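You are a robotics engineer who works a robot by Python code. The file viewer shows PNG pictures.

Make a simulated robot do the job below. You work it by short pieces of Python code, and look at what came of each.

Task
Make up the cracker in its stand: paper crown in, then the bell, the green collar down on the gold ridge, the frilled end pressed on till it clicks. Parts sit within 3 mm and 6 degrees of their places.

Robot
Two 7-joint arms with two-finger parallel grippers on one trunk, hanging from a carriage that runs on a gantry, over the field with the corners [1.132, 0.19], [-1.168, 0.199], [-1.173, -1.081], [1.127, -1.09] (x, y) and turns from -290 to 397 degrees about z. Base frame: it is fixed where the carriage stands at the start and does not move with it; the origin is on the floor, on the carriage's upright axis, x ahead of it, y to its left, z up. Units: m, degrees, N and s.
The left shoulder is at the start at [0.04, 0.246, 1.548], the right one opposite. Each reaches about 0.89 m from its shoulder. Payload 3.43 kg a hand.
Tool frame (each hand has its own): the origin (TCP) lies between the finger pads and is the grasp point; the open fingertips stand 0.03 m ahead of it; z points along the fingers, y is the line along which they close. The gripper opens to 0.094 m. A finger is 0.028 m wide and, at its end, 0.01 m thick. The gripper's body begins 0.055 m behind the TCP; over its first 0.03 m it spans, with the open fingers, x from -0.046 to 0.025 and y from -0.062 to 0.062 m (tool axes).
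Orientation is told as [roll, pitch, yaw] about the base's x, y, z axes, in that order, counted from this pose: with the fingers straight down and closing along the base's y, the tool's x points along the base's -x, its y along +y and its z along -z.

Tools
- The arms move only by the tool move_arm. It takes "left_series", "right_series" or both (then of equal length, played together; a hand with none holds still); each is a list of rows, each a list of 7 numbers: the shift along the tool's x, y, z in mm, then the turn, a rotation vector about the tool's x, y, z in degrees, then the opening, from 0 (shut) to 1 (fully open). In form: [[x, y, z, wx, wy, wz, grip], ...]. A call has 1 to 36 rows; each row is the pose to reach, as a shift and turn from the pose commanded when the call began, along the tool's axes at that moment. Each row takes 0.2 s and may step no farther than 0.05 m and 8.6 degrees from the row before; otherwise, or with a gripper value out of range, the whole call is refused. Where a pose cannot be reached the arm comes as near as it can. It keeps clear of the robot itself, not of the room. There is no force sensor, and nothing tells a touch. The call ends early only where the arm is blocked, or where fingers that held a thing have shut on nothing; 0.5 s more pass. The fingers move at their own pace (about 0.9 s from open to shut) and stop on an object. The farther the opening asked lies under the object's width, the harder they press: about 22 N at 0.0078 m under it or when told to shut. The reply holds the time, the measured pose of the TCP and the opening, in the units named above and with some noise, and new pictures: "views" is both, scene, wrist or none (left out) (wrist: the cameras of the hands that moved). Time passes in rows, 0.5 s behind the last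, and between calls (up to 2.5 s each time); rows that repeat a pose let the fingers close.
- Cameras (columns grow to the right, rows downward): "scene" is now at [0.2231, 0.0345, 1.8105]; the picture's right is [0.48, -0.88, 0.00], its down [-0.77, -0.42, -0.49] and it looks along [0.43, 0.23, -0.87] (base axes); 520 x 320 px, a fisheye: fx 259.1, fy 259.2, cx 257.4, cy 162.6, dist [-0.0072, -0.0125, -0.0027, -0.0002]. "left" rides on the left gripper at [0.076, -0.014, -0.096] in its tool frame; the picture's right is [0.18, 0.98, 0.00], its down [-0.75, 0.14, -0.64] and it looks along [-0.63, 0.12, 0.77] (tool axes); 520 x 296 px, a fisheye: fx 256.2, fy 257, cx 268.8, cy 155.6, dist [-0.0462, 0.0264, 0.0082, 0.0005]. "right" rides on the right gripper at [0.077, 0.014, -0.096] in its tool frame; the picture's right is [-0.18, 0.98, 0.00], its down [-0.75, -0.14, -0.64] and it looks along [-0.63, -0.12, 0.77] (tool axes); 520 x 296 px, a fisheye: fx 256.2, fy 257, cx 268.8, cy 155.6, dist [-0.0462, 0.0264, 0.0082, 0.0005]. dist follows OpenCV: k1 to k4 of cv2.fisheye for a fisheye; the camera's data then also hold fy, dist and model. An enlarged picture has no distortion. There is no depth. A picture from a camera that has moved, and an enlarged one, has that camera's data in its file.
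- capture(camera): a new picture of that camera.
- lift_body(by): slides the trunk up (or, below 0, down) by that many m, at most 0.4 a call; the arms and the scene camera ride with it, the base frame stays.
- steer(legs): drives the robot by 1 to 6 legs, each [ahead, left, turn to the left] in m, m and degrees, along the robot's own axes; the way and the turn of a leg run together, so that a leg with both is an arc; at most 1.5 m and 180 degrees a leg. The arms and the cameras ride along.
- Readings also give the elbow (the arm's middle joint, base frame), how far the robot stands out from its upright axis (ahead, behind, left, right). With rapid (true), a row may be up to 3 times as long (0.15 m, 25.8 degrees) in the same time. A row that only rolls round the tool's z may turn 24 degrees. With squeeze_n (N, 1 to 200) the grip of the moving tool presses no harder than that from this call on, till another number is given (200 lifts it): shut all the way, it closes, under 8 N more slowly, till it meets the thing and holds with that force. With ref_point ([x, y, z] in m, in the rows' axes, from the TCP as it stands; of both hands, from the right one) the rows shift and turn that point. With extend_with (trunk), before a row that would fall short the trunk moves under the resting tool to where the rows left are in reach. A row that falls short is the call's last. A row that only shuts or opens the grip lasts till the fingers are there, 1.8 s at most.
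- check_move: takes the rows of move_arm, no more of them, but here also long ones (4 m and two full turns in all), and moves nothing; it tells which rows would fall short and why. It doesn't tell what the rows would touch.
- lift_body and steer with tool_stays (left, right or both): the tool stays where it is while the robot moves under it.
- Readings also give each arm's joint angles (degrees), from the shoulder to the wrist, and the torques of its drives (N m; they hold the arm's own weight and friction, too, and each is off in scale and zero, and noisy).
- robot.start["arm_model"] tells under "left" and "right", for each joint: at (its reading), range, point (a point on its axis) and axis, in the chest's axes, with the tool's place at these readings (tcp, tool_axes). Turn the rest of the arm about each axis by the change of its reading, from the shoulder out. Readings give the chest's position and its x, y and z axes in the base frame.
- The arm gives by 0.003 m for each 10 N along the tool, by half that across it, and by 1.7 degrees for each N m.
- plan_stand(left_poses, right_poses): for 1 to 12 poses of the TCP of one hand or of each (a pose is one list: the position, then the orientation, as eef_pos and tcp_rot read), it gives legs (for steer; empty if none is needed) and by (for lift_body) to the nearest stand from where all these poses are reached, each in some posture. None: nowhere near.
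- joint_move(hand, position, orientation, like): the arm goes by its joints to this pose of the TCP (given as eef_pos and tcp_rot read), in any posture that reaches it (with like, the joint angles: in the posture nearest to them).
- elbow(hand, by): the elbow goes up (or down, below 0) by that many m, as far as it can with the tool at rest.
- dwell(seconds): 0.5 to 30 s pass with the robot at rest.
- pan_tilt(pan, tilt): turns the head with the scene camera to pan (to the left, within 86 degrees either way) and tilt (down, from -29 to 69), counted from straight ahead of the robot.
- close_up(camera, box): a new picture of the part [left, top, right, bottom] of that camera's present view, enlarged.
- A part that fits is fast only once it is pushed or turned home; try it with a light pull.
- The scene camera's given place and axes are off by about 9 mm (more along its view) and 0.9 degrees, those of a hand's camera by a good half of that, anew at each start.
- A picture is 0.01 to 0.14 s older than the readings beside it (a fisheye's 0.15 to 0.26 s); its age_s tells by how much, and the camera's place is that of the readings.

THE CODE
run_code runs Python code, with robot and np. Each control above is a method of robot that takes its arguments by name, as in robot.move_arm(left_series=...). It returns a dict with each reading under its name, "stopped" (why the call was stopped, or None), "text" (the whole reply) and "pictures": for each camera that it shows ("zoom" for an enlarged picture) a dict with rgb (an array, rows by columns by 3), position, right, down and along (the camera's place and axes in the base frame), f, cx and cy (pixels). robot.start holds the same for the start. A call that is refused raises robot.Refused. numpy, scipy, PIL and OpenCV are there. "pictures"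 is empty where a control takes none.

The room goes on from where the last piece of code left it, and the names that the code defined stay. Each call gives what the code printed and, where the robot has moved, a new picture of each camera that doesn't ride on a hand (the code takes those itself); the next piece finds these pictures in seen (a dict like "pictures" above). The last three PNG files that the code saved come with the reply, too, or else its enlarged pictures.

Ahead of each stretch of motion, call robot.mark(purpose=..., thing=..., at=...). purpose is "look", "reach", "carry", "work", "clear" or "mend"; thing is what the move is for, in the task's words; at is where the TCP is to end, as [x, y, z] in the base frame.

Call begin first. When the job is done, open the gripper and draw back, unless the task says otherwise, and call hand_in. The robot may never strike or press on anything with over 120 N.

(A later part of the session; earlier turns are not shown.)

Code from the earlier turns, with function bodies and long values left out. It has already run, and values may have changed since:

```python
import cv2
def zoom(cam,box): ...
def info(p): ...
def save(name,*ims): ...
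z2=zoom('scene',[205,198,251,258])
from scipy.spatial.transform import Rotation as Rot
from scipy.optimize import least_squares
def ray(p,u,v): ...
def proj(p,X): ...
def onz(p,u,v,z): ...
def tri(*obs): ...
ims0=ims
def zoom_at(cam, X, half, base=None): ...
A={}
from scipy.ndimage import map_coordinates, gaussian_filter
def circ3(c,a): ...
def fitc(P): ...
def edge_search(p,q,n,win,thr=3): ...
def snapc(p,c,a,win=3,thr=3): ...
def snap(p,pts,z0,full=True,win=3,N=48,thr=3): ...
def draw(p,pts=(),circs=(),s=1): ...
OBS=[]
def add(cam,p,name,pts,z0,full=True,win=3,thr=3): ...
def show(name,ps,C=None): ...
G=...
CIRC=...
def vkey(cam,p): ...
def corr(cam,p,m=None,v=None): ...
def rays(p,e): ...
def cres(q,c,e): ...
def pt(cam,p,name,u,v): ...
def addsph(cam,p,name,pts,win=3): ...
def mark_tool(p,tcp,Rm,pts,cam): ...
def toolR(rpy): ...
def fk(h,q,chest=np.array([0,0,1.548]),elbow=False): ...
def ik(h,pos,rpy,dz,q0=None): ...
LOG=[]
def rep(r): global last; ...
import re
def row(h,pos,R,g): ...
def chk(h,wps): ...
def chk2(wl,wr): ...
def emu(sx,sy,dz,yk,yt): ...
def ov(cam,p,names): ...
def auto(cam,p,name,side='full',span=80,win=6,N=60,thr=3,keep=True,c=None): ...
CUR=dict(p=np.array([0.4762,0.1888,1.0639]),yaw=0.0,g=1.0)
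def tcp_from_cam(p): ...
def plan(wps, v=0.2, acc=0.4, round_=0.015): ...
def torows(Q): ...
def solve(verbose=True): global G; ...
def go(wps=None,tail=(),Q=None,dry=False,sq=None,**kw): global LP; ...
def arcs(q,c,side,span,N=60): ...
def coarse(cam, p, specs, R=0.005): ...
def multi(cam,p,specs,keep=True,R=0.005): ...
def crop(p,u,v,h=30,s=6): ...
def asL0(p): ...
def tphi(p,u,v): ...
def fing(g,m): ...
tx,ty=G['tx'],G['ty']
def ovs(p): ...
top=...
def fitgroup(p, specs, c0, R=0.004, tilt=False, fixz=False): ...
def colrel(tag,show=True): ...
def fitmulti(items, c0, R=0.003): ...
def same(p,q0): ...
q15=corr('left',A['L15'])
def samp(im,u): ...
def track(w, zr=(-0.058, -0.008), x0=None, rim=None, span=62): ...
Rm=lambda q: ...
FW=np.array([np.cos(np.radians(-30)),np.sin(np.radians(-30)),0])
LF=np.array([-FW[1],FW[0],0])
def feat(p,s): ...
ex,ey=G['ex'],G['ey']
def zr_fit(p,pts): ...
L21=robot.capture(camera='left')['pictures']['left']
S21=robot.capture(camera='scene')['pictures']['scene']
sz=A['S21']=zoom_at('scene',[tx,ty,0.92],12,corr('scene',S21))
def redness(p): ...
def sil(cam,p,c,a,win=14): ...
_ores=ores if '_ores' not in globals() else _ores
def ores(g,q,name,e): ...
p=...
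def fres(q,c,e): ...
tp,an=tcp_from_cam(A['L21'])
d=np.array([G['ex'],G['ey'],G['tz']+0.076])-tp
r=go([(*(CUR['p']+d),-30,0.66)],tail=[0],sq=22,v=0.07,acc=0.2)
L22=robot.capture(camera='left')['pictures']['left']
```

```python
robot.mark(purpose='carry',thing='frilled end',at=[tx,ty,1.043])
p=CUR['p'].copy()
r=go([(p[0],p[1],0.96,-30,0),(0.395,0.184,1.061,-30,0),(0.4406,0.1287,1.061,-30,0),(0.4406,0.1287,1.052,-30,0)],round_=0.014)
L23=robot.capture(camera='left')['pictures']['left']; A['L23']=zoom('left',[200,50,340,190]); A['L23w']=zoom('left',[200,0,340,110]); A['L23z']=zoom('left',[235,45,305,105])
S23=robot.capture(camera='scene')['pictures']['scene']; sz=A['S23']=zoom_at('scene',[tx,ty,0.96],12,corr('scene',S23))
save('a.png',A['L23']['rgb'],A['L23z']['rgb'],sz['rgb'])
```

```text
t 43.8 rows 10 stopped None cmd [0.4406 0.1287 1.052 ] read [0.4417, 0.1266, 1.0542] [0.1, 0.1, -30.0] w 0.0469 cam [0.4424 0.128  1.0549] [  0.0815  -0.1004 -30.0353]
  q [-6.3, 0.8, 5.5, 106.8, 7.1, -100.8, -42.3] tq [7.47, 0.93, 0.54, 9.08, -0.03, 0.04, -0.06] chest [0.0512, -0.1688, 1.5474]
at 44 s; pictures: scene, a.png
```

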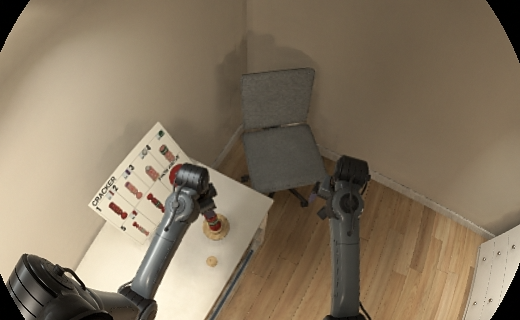

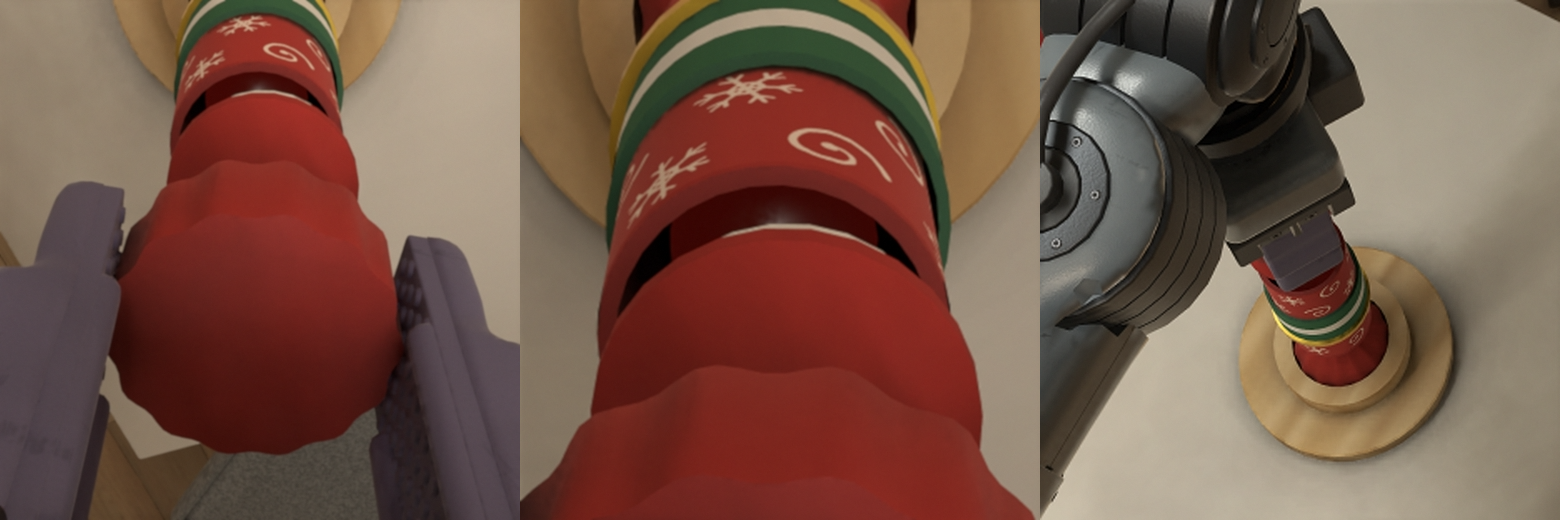

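```python
multi('left',A['L23z'],[('tube_i','near',55,1)]); auto('left',A['L23z'],'tube_o','near',55,win=14,thr=1.5)
auto('left',A['L23w'],'st_t',[(60,130),(-130,-60)],win=5)
A['L23a']=zoom('left',[130,0,400,30])
solve(False); tp,an=tcp_from_cam(A['L23']); print(tp,an)
q23=corr('left',A['L23']); qz=same(A['L23z'],q23)
def fitend(p,pz,x0,q0):
    q=same(p,q0); qz=same(pz,q0); x=np.array(x0,float)
    for win in(12,4):
        c=np.r_[x[:2],x[2]+G['eh'],G['er']]; a=arcs(q,c,'far',52,160); u=proj(q,circ3(c,a)); n=proj(q,circ3(c+[0,0,0,1e-4],a))-u; n/=np.linalg.norm(n,axis=1)[:,None]
        e1=edge_search(p,u,n,12,8)
        c=np.r_[x[:2],x[2]+G['ecz'],G['ecr']]; e2=snapc(qz,c,arcs(qz,c,'near',85,120),win,8)
        f=lambda y:np.r_[fres(q,np.r_[y[:2],y[2]+G['eh'],G['er'],y[3:5]],e1)*q['f'],cres(qz,np.r_[y[:2],y[2]+G['ecz'],G['ecr']],e2)*q['f']]
        s=least_squares(f,np.r_[x,G['ea'],G['eb']],loss='cauchy',f_scale=.5,x_scale=1e-3); x=s.x[:3]
    print('  end',s.x*1000,np.median(np.abs(s.fun)).round(2),len(e1),len(e2)); return x,e1,e2
xe22,_,_=fitend(A['L22'],A['L22'],tp+[0,0,-0.076],q23)
xe,e1,e2=fitend(A['L23'],A['L23z'],xe22,q23)
print('end-tcp',(xe22-tp)*1000,(xe-tp)*1000)
xt=fitmulti([(A['L23z'],[(0,G['tri'],'near',55,1),(0,G['tro'],'near',55,0)])],[G['tx'],G['ty'],G['tt']])
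def fl(d): return np.array([d@FW,d@LF,d[2]])*1000
print('end-tube rim',fl(xe-xt),'model',fl(xe-[G['tx'],G['ty'],G['tt']]))
to15=lambda X,q:q15['position']+Rm(q15)@Rm(q).T@(X-q['position']); from15=lambda X,q:q['position']+Rm(q)@Rm(q15).T@(X-q15['position'])
x=from15(track(A['L23w'],(-0.029,-0.004),x0=to15(xt,q23),span=55),q23); print('pattern',fl(xe-x))
ep=np.array([(215,229.5),(240,224.5),(265,223),(290,224),(312,227),(330,234)]); ep=edge_search(A['L23z'],ep,np.tile([0,1.],(6,1)),2.5)
print('plug r',[round(np.hypot(*(onz(qz,u,v,xe[2])-xe)[:2])*1000,2) for u,v in ep])
save('a.png',draw(qz,[e2,ep],[np.r_[xt,G['tri']]],s=2),draw(q23,[e1]))
```

```text
tube_i 30 / 30 [0.4429 0.1282 0.9671 0.0178] med px 0.17
tube_o 6 / 30 [0.4417 0.1296 0.9671 0.0198] med px 0.49
st_t 36 / 36 [0.4428 0.1284 0.8112 0.0548] med px 0.25
[0.4416 0.1289 1.0542] [  0.0565  -0.0445 -30.0293]
  end [441.0296 129.5001 978.4412  -0.2987  -0.4622] 0.17 80 28
  end [440.5266 129.6863 979.0395  -0.2955  -0.4611] 0.19 80 18
end-tcp [ -0.5851   0.5937 -75.7949] [ -1.0881   0.7799 -75.1967]
  fit [441.63   129.2868 967.5983] [40, 35] [0.03, -0.11] med 0.17
end-tube rim [-1.1553 -0.2057 11.4412] model [-1.1537 -0.2663 11.9765]
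   track rms 0.474
pattern [-1.4206 -0.2353 12.3139]
plug r [np.float64(16.42), np.float64(16.56), np.float64(16.72), np.float64(17.03), np.float64(17.42)]
at 44 s; pictures: a.png
```

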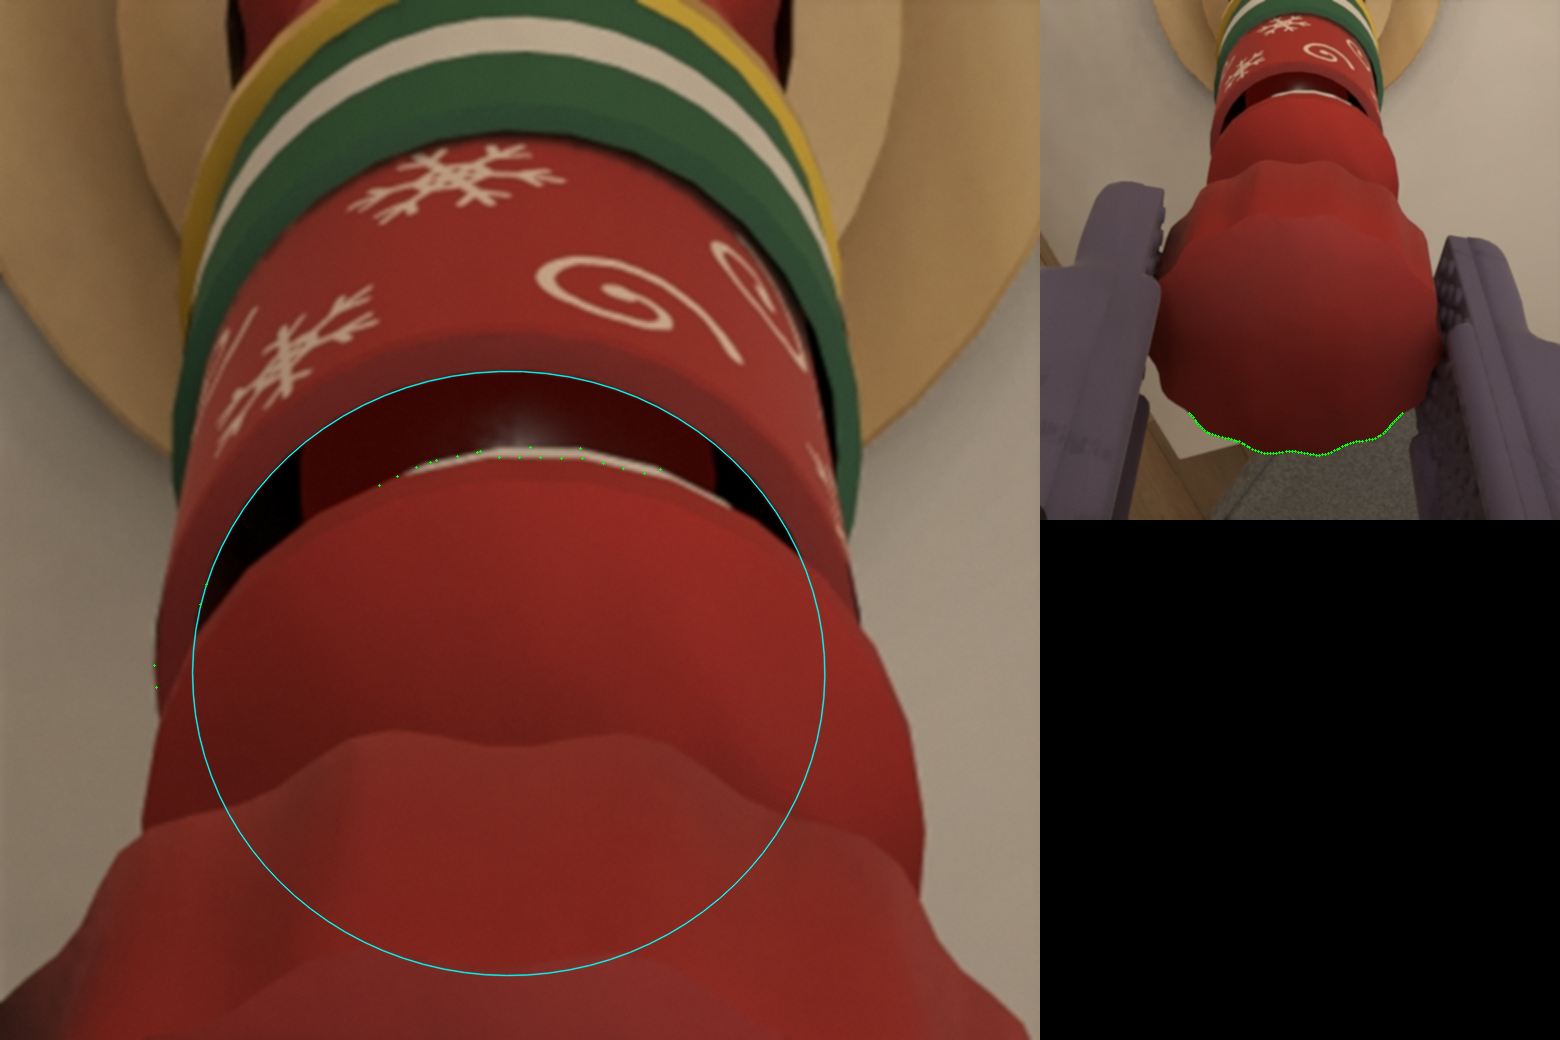

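```python
OBS[:]=[o for o in OBS if not(o[1] is A['L23z'] and o[2]=='tube_o')]
q=same(A['L22'],q23); zb=tp[2]-0.0758
ecap,ccap=snap(q,[(168,178),(174,145),(192,116),(215,100),(325,111),(345,135),(356,165),(358,190)],zb+G['ecz'],False,win=3,N=120)
print('cap',ccap*1000,fl(ccap[:3]-tp))
ecap2,ccap2=snap(qz,[(72,405),(80,360),(100,314),(130,277),(170,250),(380,262),(410,292),(440,335),(456,375),(462,420)],zb+G['ecz'],False,win=3,N=120)
print('cap now',ccap2*1000,fl(ccap2[:3]-tp))
s=least_squares(lambda y:fres(q23,np.r_[y[:2],zb+G['eh'],y[4],y[2:4]],e1)*900,np.r_[xe[:2],-.0003,-.00046,.0234],loss='cauchy',x_scale=1e-3); print('top',s.x*1000,fl(np.r_[s.x[:2],zb]-tp)); ft=s.x
def lob(c,z):
    a=np.linspace(0,2*np.pi,400); rr=c[4]+c[2]*np.cos(14*a)+c[3]*np.sin(14*a); return np.c_[c[0]+rr*np.cos(a),c[1]+rr*np.sin(a),0*a+z]
im=draw(q,[ecap,proj(q,lob(ft,zb+G['eh']))[::3],proj(q,lob(ft,zb+G['ebz']))[::3]],[np.r_[ft[:2],zb+G['ecz'],G['ecr']]],s=2)
q21=corr('left',A['L21']); f21=[G['ex'],G['ey'],G['ea'],G['eb'],G['er']]
im2=draw(q21,[proj(q21,lob(f21,G['tz']+G['eh']))[::3],proj(q21,lob(f21,G['tz']+G['ebz']))[::3]],[np.array(CIRC['cap'](G))],s=2)
save('a.png',im[100:950,150:880],im2[150:1000,200:900])
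d=np.abs(A['L22']['rgb'].astype(int)-A['L23']['rgb']).astype(np.uint8); save('b.png',np.clip(d.astype(int)*3,0,255).astype(np.uint8))
```

```text
cap [441.2607 130.7115 988.3142  19.9437] [ -1.2091   1.3862 -65.9219]
cap now [441.259  130.7078 988.3142  19.9718] [ -1.2087   1.3822 -65.9219]
top [441.0935 129.4657  -0.3002  -0.4641  23.3677] [ -0.731    0.2238 -75.8   ]
at 44 s; pictures: a.png, b.png
```

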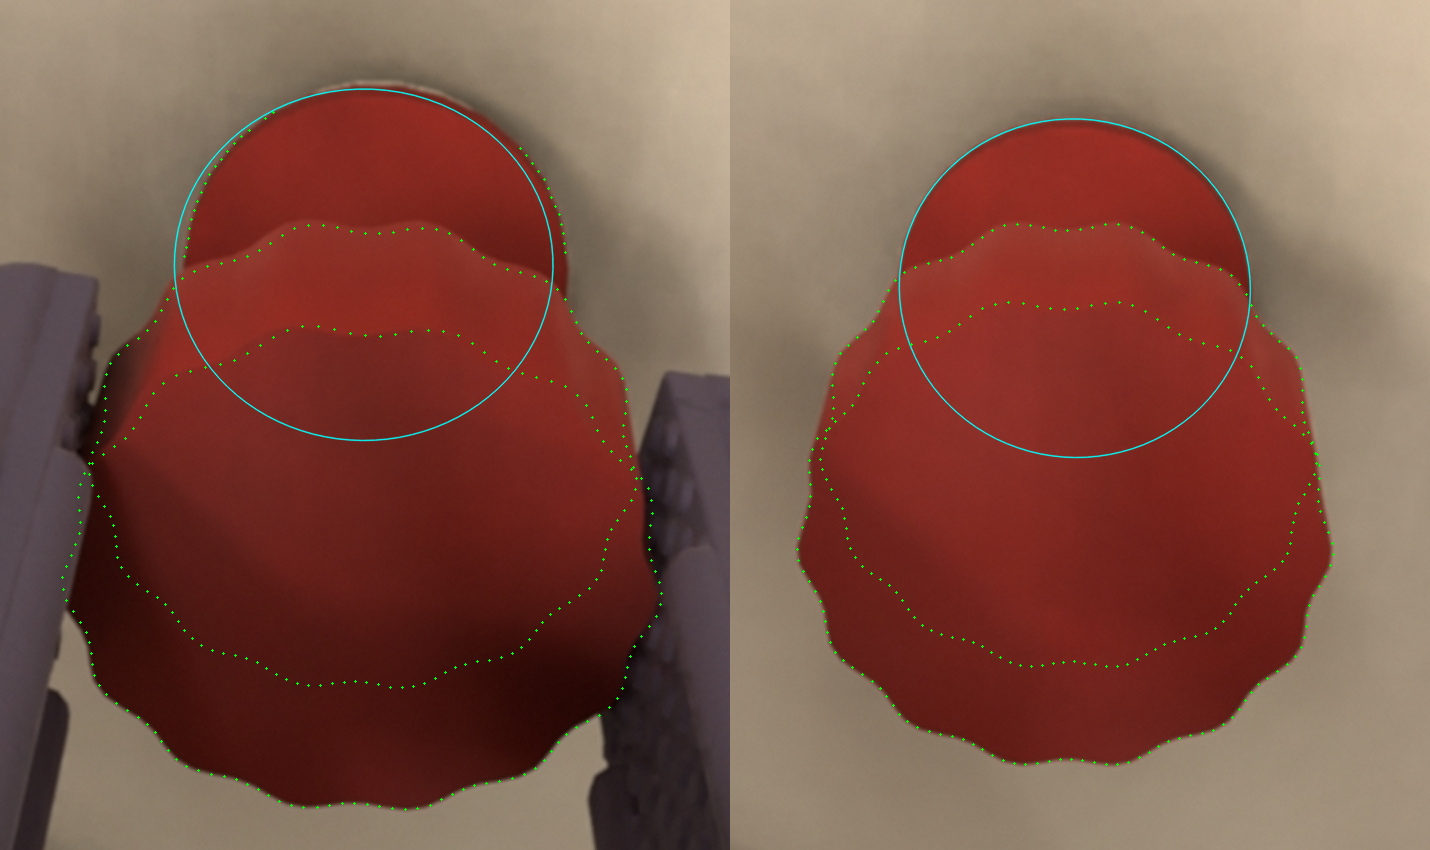

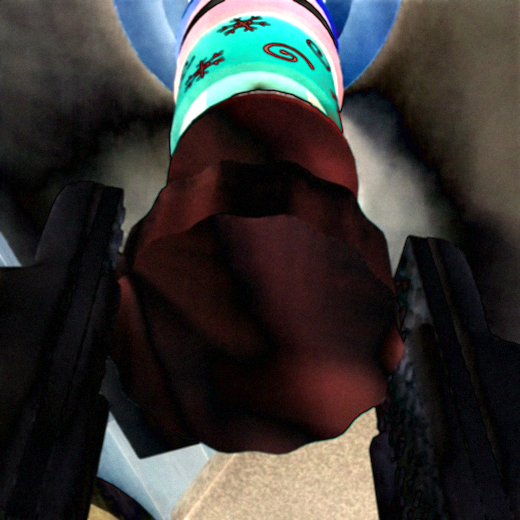

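```python
RC=toolR([0,0,-30])
def mv(ds,w=np.zeros(3),g=0,sq=None):
    # ds: world shifts per row (m); w: world rotation vector (deg), spread over the rows
    global RC
    n=len(ds); gs=g if hasattr(g,'__len__') else [g]*n
    rows=[[float(v) for v in list(RC.T@np.array(d)*1000)+list(RC.T@np.array(w)*(i+1)/n)+[gs[i]]] for i,d in enumerate(ds)]
    t=robot.check_move(left_series=rows)['text']; assert 'every row' in t,t
    r=robot.move_arm(left_series=rows,views='wrist',**({'squeeze_n':sq} if sq else {})); LOG.append(r)
    CUR['p']=CUR['p']+ds[-1]; RC=Rot.from_rotvec(np.radians(w)).as_matrix()@RC
    print('t',r['t'],'stopped',r['stopped'],'cmd',CUR['p'],'read',r['left_eef_pos'],r['left_tcp_rot'],'w',r['left_grip_width'],'\n  q',r['left_joint angles'],'tq',r['left_joint torques'])
    for l in r['text'].split('\n'):
        if not re.match(r'(t:|left_|right_|trunk tr|robot x|stands|chest|head|left joints allow)',l): print('  !!',l)
    return r
dd=0.00046*FW+0.0003*LF+np.array([0,0,-0.0085])
r=mv([dd*k for k in(0.25,0.6,0.9,1.0)],w=-1.17*FW-0.49*LF)
def endpics(tag):
    A[tag]=zoom('left',[200,50,340,190]); A[tag+'w']=zoom('left',[200,0,340,110]); A[tag+'z']=zoom('left',[235,45,305,105])
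    S=robot.capture(camera='scene')['pictures']['scene']; A[tag+'s']=zoom_at('scene',[tx,ty,0.96],12,corr('scene',S))
endpics('L24')
PLUG=Rm(q23).T@(tp-0.00129*FW+0.00159*LF+[0,0,-0.0758]-q23['position'])
def track2(z,x0,zr=(-0.030,-0.008),span=55):
    az=np.arctan2(*(q23['position'][:2]-xt23[:2])[::-1]); a,zz=np.meshgrid(az+np.radians(np.linspace(-span,span,140)),np.linspace(*zr,60))
    P=np.c_[0.0199*np.cos(a.ravel()),0.0199*np.sin(a.ravel()),zz.ravel()]; x=np.array(x0,float); q=corr('left',z)
    for s in(5,2,1):
        ref=samp(feat(A['L23z'],s),proj(qz,P+xt23)); ref=(ref-ref.mean())/ref.std(); im=feat(z,s)
        def f(y): v=samp(im,proj(q,P+y)); return (v-v.mean())/v.std()-ref
        x=least_squares(f,x,x_scale=1e-3,diff_step=1e-5).x
    print('   rms',np.sqrt(np.mean(f(x)**2)).round(3)); return x
xt23=(xt+[G['tx'],G['ty'],G['tt']])/2
q=corr('left',A['L24z']); pl=q['position']+Rm(q)@PLUG
x1=fitmulti([(A['L24z'],[(0,G['tri'],'near',35,1),(0,G['tro'],'near',45,0)])],[G['tx'],G['ty'],G['tt']]); print('rim',fl(pl-x1))
x2=track2(A['L24z'],xt23); print('pattern',fl(pl-x2),'model',fl(pl-xt23))
save('a.png',A['L24']['rgb'],A['L24z']['rgb'],A['L24s']['rgb'])
```

```text
t 44.8 stopped None cmd [0.4411 0.1287 1.0435] read [0.4418, 0.1276, 1.0461] [-1.1, -0.5, -29.9] w 0.0469 
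  q [-6.1, -0.8, 7.3, 105.6, 7.0, -99.6, -44.1] tq [7.46, 1.22, 0.1, 9.31, -0.21, 0.07, -0.04]
  fit [443.0302 129.2919 965.957 ] [40, 39] [0.02, -0.11] med 0.2
rim [-0.2943  0.7892  4.3506]
   rms 0.247
pattern [-0.4488  0.9369  4.7586] model [0.9166 1.4634 2.977 ]
at 45 s; pictures: scene, a.png
```

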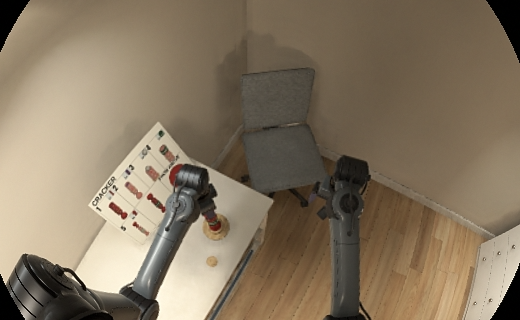

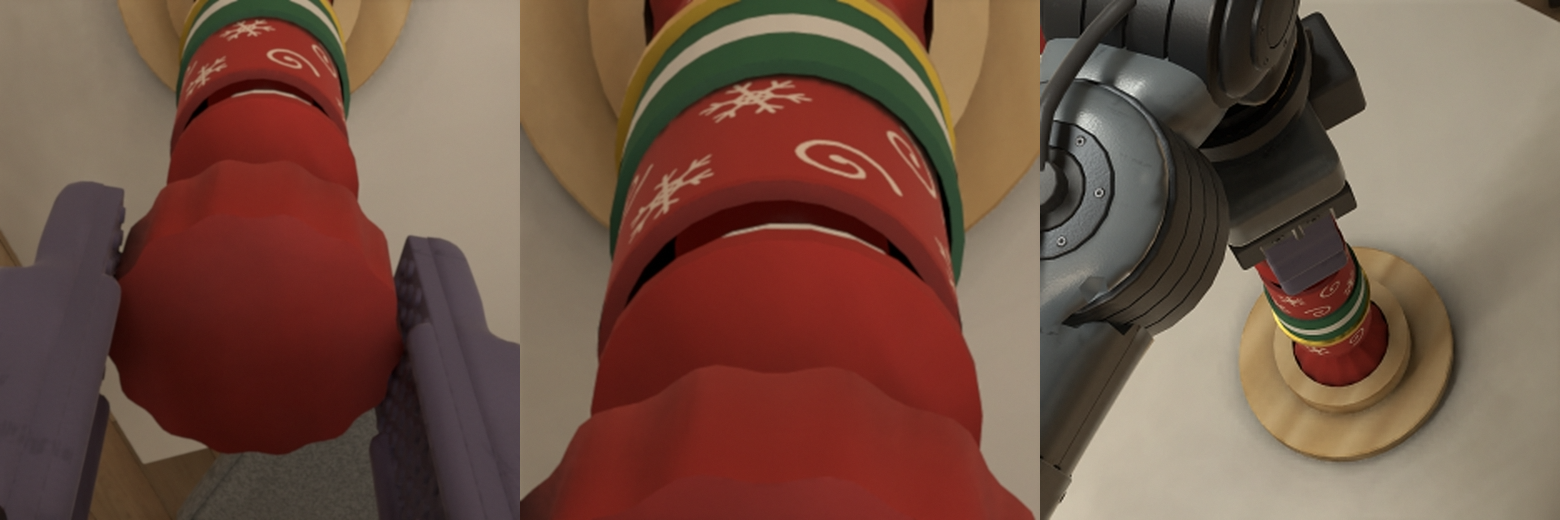

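```python
dd=0.0001*FW-0.0005*LF+np.array([0,0,-0.002])
r=mv([dd*k for k in(0.7,0.95,1.0)])
def endrel(tag):
    endpics(tag); q=corr('left',A[tag+'z']); pl=q['position']+Rm(q)@PLUG
    x2=track2(A[tag+'z'],xt23); print('pattern',fl(pl-x2),'model',fl(pl-xt23))
    save('a.png',A[tag]['rgb'],A[tag+'z']['rgb'],A[tag+'s']['rgb']); return pl,x2
pl,x2=endrel('L25')
x1=fitmulti([(A['L25z'],[(0,G['tri'],'near',30,1),(0,G['tro'],'near',45,0)])],x2,0.001); print('rim',fl(pl-x1))
```

```text
t 45.4 stopped None cmd [0.441  0.1282 1.0415] read [0.4413, 0.1273, 1.0439] [-0.9, -0.7, -30.1] w 0.0469 
  q [-6.2, -0.8, 7.2, 105.3, 6.9, -99.2, -44.1] tq [7.51, 0.69, 0.21, 8.84, -0.08, 0.08, 0.01]
   rms 0.119
pattern [0.6329 0.3265 1.1634] model [-0.76    0.8826  0.7107]
  fit [440.922  130.3891 966.5478] [40, 39] [0.03, -0.11] med 0.2
rim [0.4034 0.3123 1.4934]
at 45 s; pictures: scene, a.png
```

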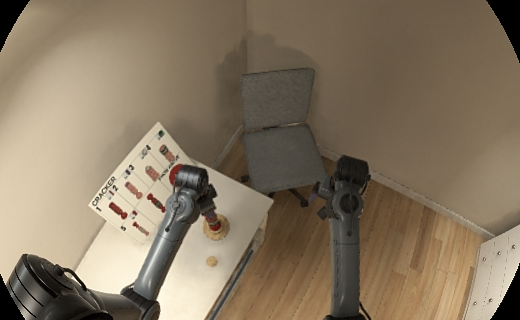

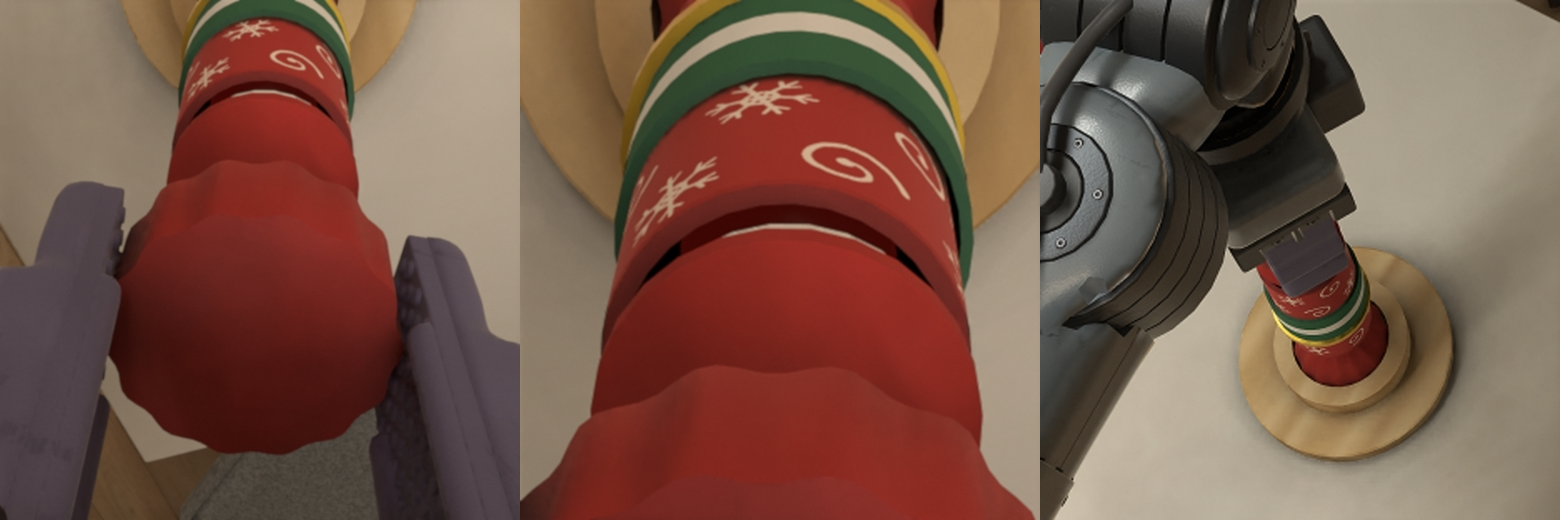

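```python
robot.mark(purpose='work',thing='frilled end',at=[tx,ty,1.031])
lat=-0.0003*FW-0.00015*LF
r=mv([lat+[0,0,z] for z in(-0.001,-0.003,-0.005,-0.007)])
pl,x2=endrel('L26')
```

```text
t 46.5 stopped None cmd [0.4407 0.1283 1.0345] read [0.44, 0.1273, 1.0345] [-0.9, -0.7, -30.1] w 0.0469 
  q [-6.5, -1.0, 7.5, 104.3, 6.9, -97.9, -44.3] tq [7.37, 0.56, 0.36, 8.73, -0.12, 0.1, -0.05]
   rms 0.171
pattern [ 0.1814 -0.588  -6.2697] model [-1.1099  0.2745 -7.3292]
at 47 s; pictures: scene, a.png
```

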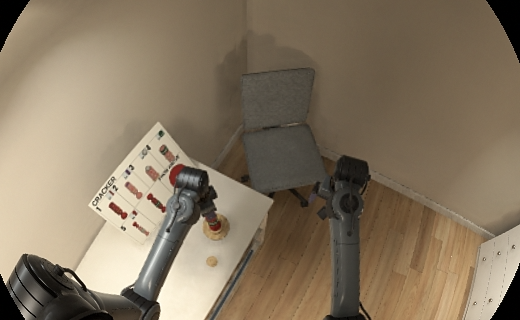

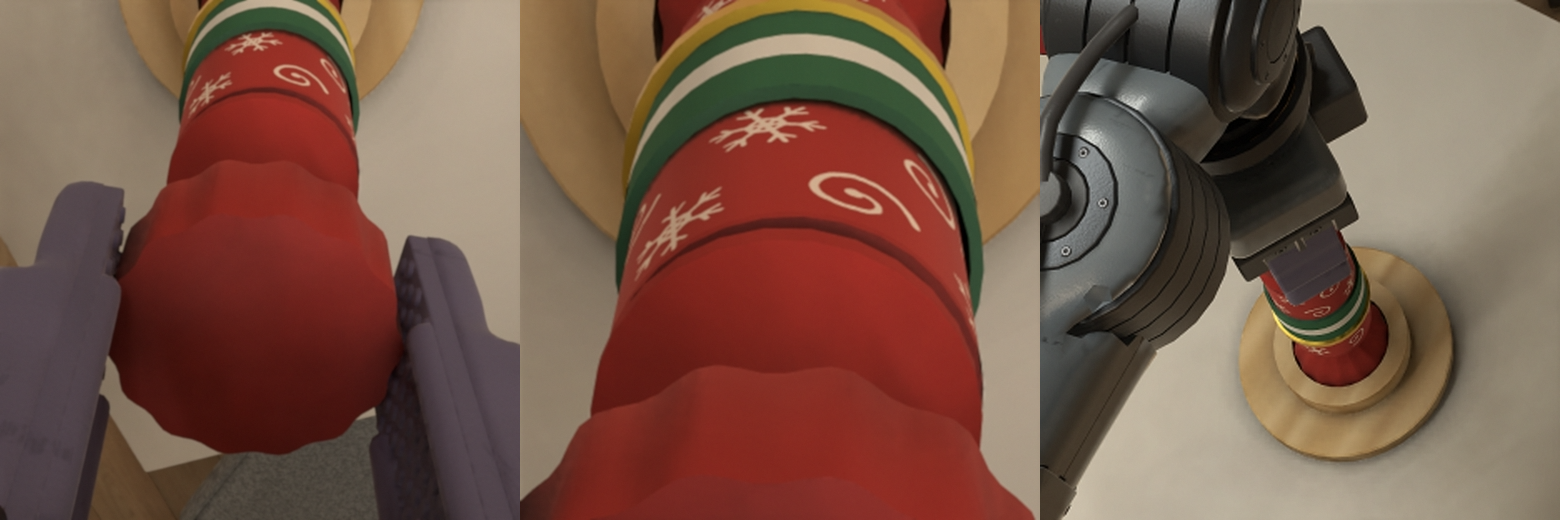

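```python
lat=0.0004*LF
r=mv([lat+[0,0,z] for z in(-0.002,-0.004,-0.006,-0.008,-0.009,-0.009)])
pl,x2=endrel('L27')
```

```text
t 47.8 stopped None cmd [0.4409 0.1286 1.0255] read [0.4435, 0.1285, 1.0323] [-1.3, -0.6, -30.0] w 0.0471 
  q [-6.0, -1.2, 7.8, 103.4, 6.7, -97.8, -44.5] tq [3.69, 0.99, -0.03, 4.3, -0.06, 0.66, -0.04]
   rms 0.192
pattern [  0.4389   0.3194 -10.2405] model [  0.6113   1.634  -10.3202]
at 48 s; pictures: scene, a.png
```

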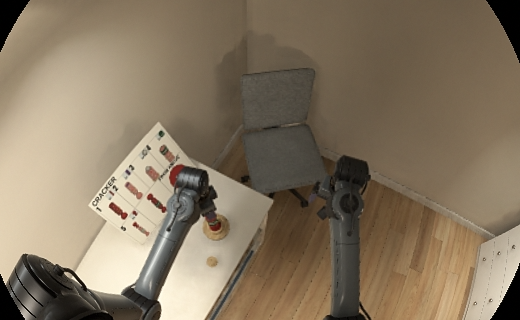

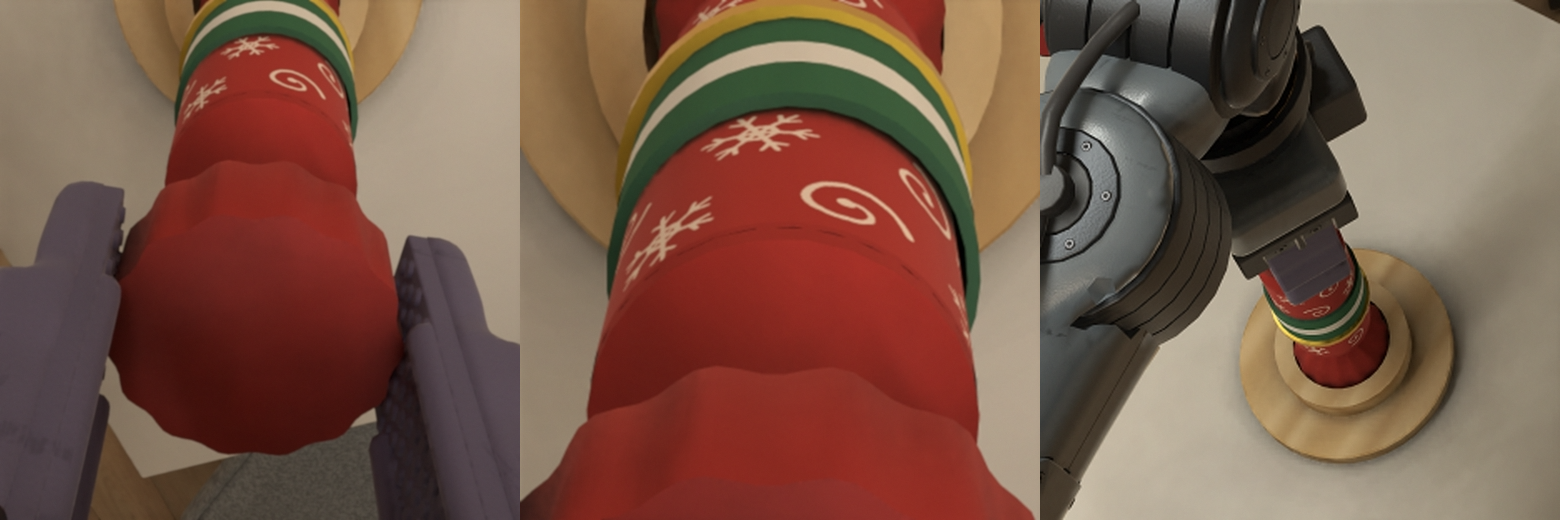

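```python
r=mv([np.array([0,0,z]) for z in(-0.002,-0.0025,0.001,0.005,0.007,0.008,0.008)])
pl,x2=endrel('L28')
save('b.png',A['L27w']['rgb'],A['L28w']['rgb'])
```

```text
t 49.4 stopped None cmd [0.4409 0.1286 1.0335] read [0.4418, 0.1279, 1.0342] [-1.1, -0.6, -30.1] w 0.0471 
  q [-6.2, -1.1, 7.6, 104.0, 6.7, -97.9, -44.3] tq [8.07, 1.48, -0.34, 9.32, -0.07, -0.09, 0.0]
   rms 0.223
pattern [  0.5959   0.7045 -10.4872] model [ 0.3178  0.4037 -7.6795]
at 49 s; pictures: scene, a.png, b.png
```

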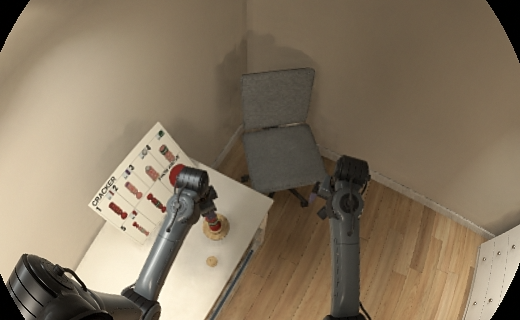

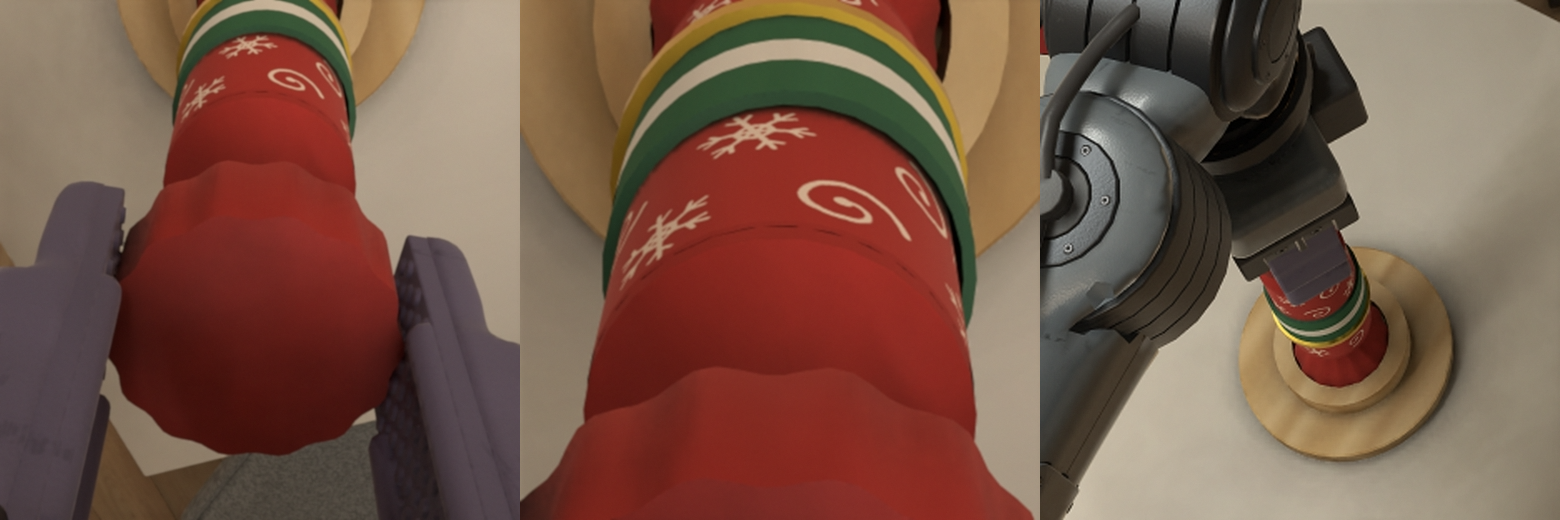

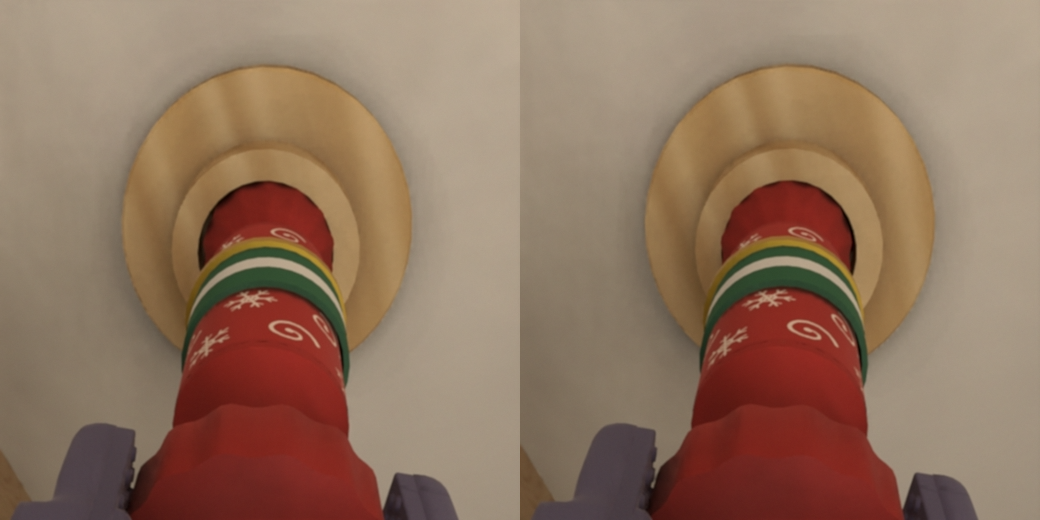

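```python
def track_stand(w,ref):
    qr=corr('left',ref); q=corr('left',w); az=np.arctan2(*(qr['position'][:2]-[tx,ty])[::-1])
    a,rr=np.meshgrid(az+np.radians(np.linspace(-125,125,300)),np.linspace(0.042,0.060,40)); P=np.c_[G['tx']+(rr*np.cos(a)).ravel(),G['ty']+(rr*np.sin(a)).ravel(),np.full(a.size,G['tz']+G['sh'])]
    ft=lambda p,s:gaussian_filter(p['rgb'][...,2].astype(float)/(p['rgb'][...,0]+3.),s); x=np.zeros(3)
    for s in(3,1):
        r0=samp(ft(ref,s),proj(qr,P)); r0=(r0-r0.mean())/r0.std(); im=ft(w,s)
        def f(y): v=samp(im,proj(q,P+y-1)); return (v-v.mean())/v.std()-r0
        x=least_squares(f,x+1,x_scale=1e-3,diff_step=1e-5).x-1
    pl=q['position']+Rm(q)@PLUG; return fl(pl-x-xt23)
for t in('L23','L24','L25','L26','L27','L28'): print(t,track_stand(A[t+'w'],A['L23w']))
def cr(p): return cv2.resize(p['rgb'][230:420,190:380],None,fx=2.7,fy=2.7,interpolation=cv2.INTER_CUBIC)
save('a.png',cr(A['L26s']),cr(A['L27s']),cr(A['L28s']))
g=lambda p,b:cv2.cvtColor(p['rgb'],cv2.COLOR_RGB2GRAY).astype(np.float32)[b[1]:b[3],b[0]:b[2]]
for t in('L27s','L28s'):
    for nm,b in(('collar',(232,316,325,350)),('stand',(200,390,420,470))):
        cc,M=cv2.findTransformECC(g(A['L26s'],b),g(A[t],b),np.eye(2,3,dtype=np.float32),cv2.MOTION_TRANSLATION); print(t,nm,M[:,2],A[t]['cx'],A[t]['cy'])
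q=corr('scene',A['L28s']); print('px per mm up',proj(q,[tx,ty,0.921])-proj(q,[tx,ty,0.92]),'left',proj(q,np.array([tx,ty,0.92])+LF*.001)-proj(q,[tx,ty,0.92]))
```

```text
L23 [-1.1123  1.2226 11.1055]
L24 [-1.1612  2.0343  3.7896]
L25 [0.8978 0.3706 1.3392]
L26 [ 0.4283 -0.7875 -5.9887]
L27 [ 0.5542  1.441  -9.9149]
L28 [ 0.8167 -0.0977 -9.1252]
L27s collar [-0.3758 -0.2771] 625.8 -144.7
L27s stand [0.8272 1.6424] 625.8 -144.7
L28s collar [-0.0641  1.0023] 625.8 -144.7
L28s stand [-0.0754 -0.075 ] 625.8 -144.7
px per mm up [[-0.3098 -0.6532]] left [[-0.9624 -1.7713]]
at 49 s; pictures: a.png
```

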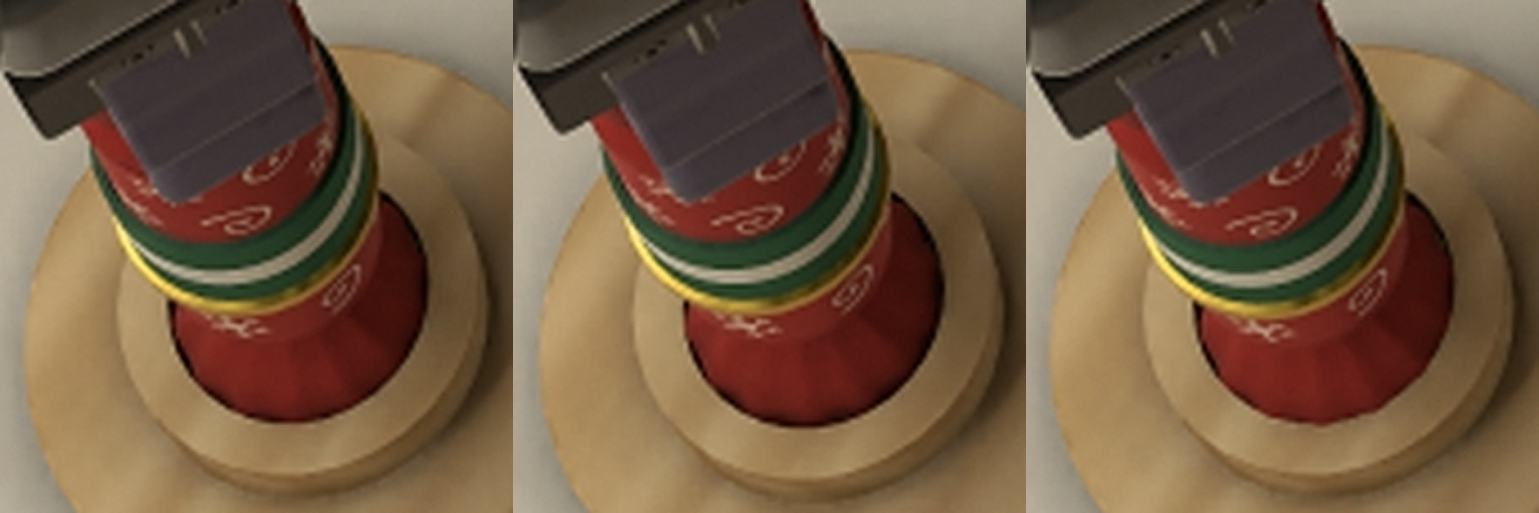

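```python
r=mv([np.array([0,0,z]) for z in(0.0015,0.003,0.0033)])
pl,x2=endrel('L29'); print('against stand',track_stand(A['L29w'],A['L23w']))
save('b.png',A['L27w']['rgb'],A['L29w']['rgb'],cr(A['L29s']))
```

```text
t 50.2 stopped None cmd [0.4409 0.1286 1.0368] read [0.4419, 0.13, 1.0378] [-1.1, -0.6, -30.1] w 0.0471 
  q [-6.3, -1.1, 7.7, 104.6, 6.7, -98.5, -44.3] tq [7.41, 1.77, 0.0, 9.02, -0.07, -0.11, -0.06]
   rms 0.223
pattern [  0.6027   0.7044 -10.512 ] model [-1.4609  0.4896 -4.702 ]
against stand [ 0.1858  0.2756 -5.0255]
at 50 s; pictures: scene, a.png, b.png
```

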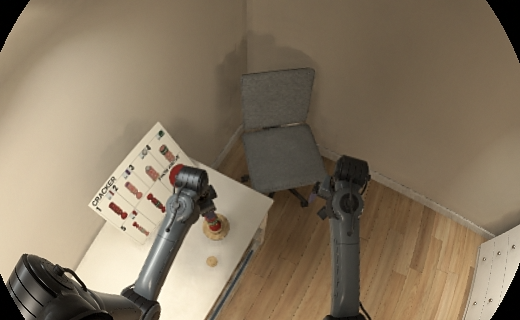

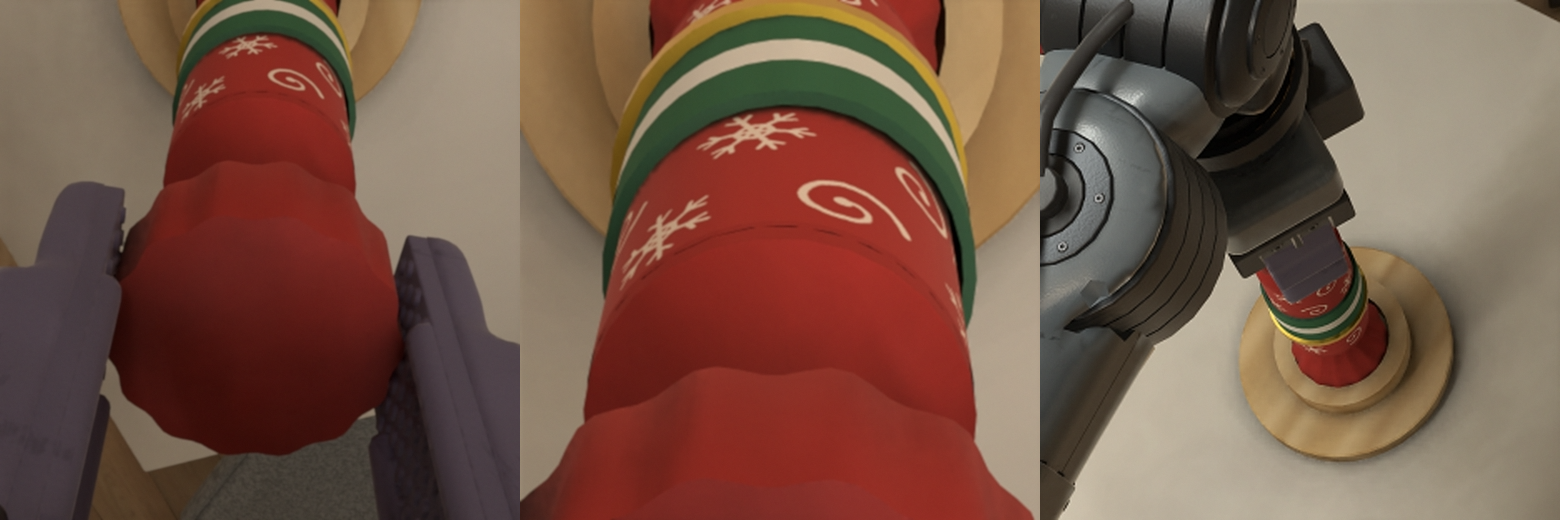

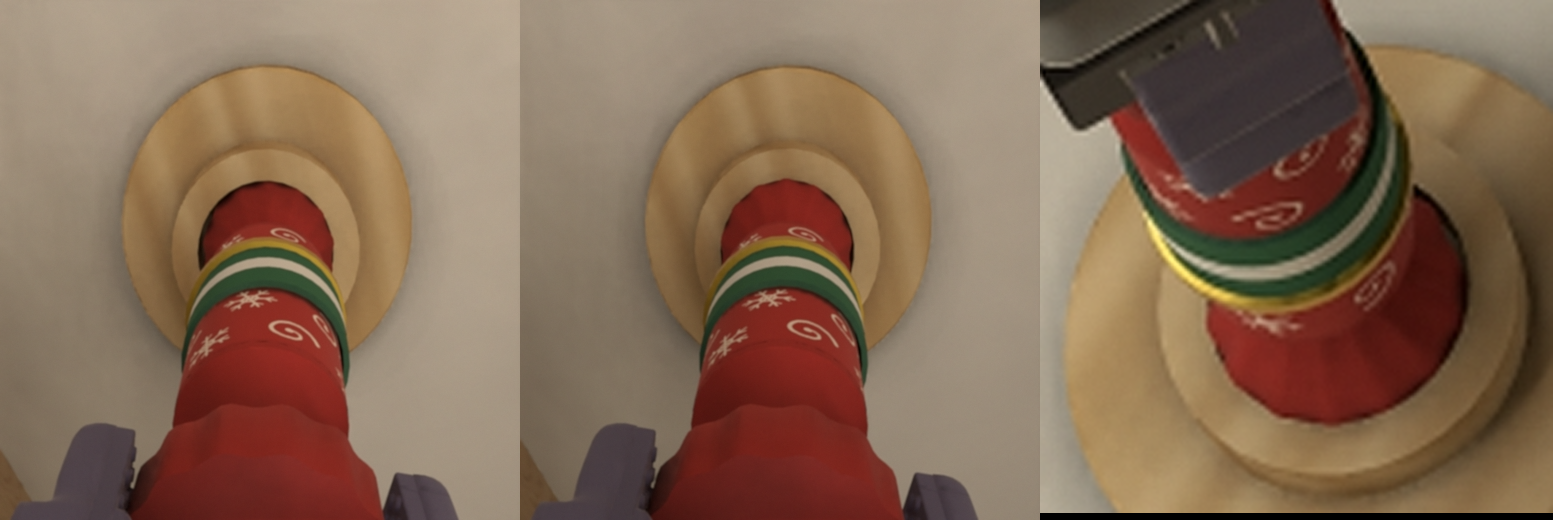

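```python
lat=0.0005*LF+0.0002*FW
r=mv([lat+[0,0,z] for z in(-0.002,-0.0045,-0.0062)])
print('against stand',track_stand(zoom('left',[200,0,340,110]),A['L23w']))
for tgt in([0,0,0.05],[0,0,0.08],[0,0.10,0.05],[0.0,0.12,0.07]):
    rows=[[float(v) for v in list(RC.T@np.array(d)*1000)+[0,0,0,0.85]] for d in([0,0,0.04],tgt)]
    print(tgt,robot.check_move(left_series=rows)['text'][:120])
```

```text
t 51.0 stopped None cmd [0.4413 0.1289 1.0306] read [0.4418, 0.1279, 1.0328] [-1.1, -0.6, -30.1] w 0.0471 
  q [-6.1, -1.2, 7.8, 103.5, 6.6, -97.7, -44.5] tq [7.71, 0.88, 0.04, 7.43, -0.13, 0.03, 0.0]
against stand [ 0.2602  1.3031 -8.897 ]
[0, 0, 0.05] every row is in reach
[0, 0, 0.08] every row is in reach
[0, 0.1, 0.05] every row is in reach
[0.0, 0.12, 0.07] every row is in reach
at 51 s; pictures: scene, 303_zoom.png
```

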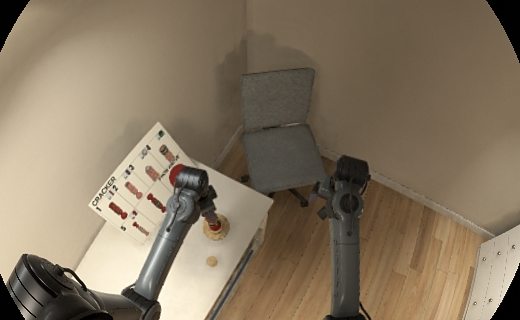

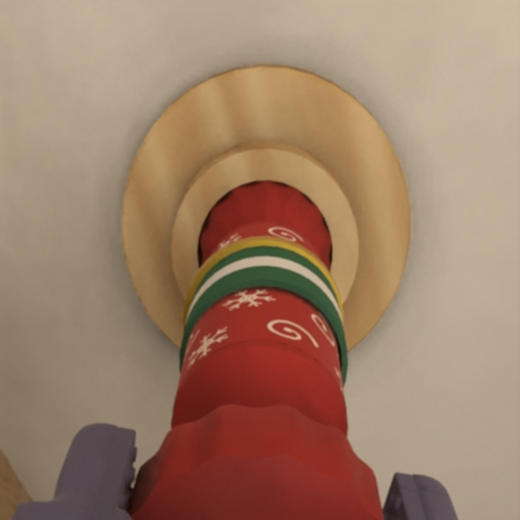

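```python
robot.mark(purpose='clear',thing='frilled end',at=[0.441,0.269,1.10])
r=mv([np.zeros(3)],g=0.85); assert r['left_grip_width']>0.07
path=[[0,0,0.008],[0,0,0.027],[0,0.004,0.048],[0,0.024,0.063],[0,0.06,0.069],[0,0.10,0.07],[0,0.129,0.07],[0,0.14,0.07]]
r=mv([np.array(d,float) for d in path],g=[0.9,0.95,1,1,1,1,1,1])
L30=robot.capture(camera='left')['pictures']['left']; A['L30']=zoom_at('left',[tx,ty,0.93],70,corr('left',L30)); A['L30z']=zoom_at('left',[tx,ty,0.92],32,corr('left',L30))
S30=robot.capture(camera='scene')['pictures']['scene']; A['S30']=zoom_at('scene',[tx,ty,0.92],12,corr('scene',S30)); A['S30w']=zoom_at('scene',[0.43,0.17,0.83],60,corr('scene',S30))
save('a.png',A['L30']['rgb'],A['L30z']['rgb']); save('b.png',A['S21']['rgb'],draw(corr('scene',A['S30']),circs=[np.array([tx,ty,G['tt']+0.0565,0.024]),np.array(CIRC['st_t'](G))]),A['S30w']['rgb'])
```

```text
t 52.0 stopped None cmd [0.4413 0.1289 1.0306] read [0.4422, 0.1295, 1.0322] [-1.1, -0.5, -30.1] w 0.0798 
  q [-6.0, -1.2, 7.9, 103.3, 6.6, -97.5, -44.5] tq [7.34, 0.56, 0.27, 9.2, -0.07, 0.02, -0.01]
t 54.1 stopped None cmd [0.4413 0.2689 1.1006] read [0.4399, 0.2685, 1.1004] [-1.2, -0.6, -30.1] w 0.0939 
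  q [2.4, 1.5, 28.4, 104.8, 4.1, -108.4, -62.3] tq [8.89, 5.94, -0.06, 8.63, -0.09, 0.09, 0.05]
at 54 s; pictures: scene, a.png, b.png
```

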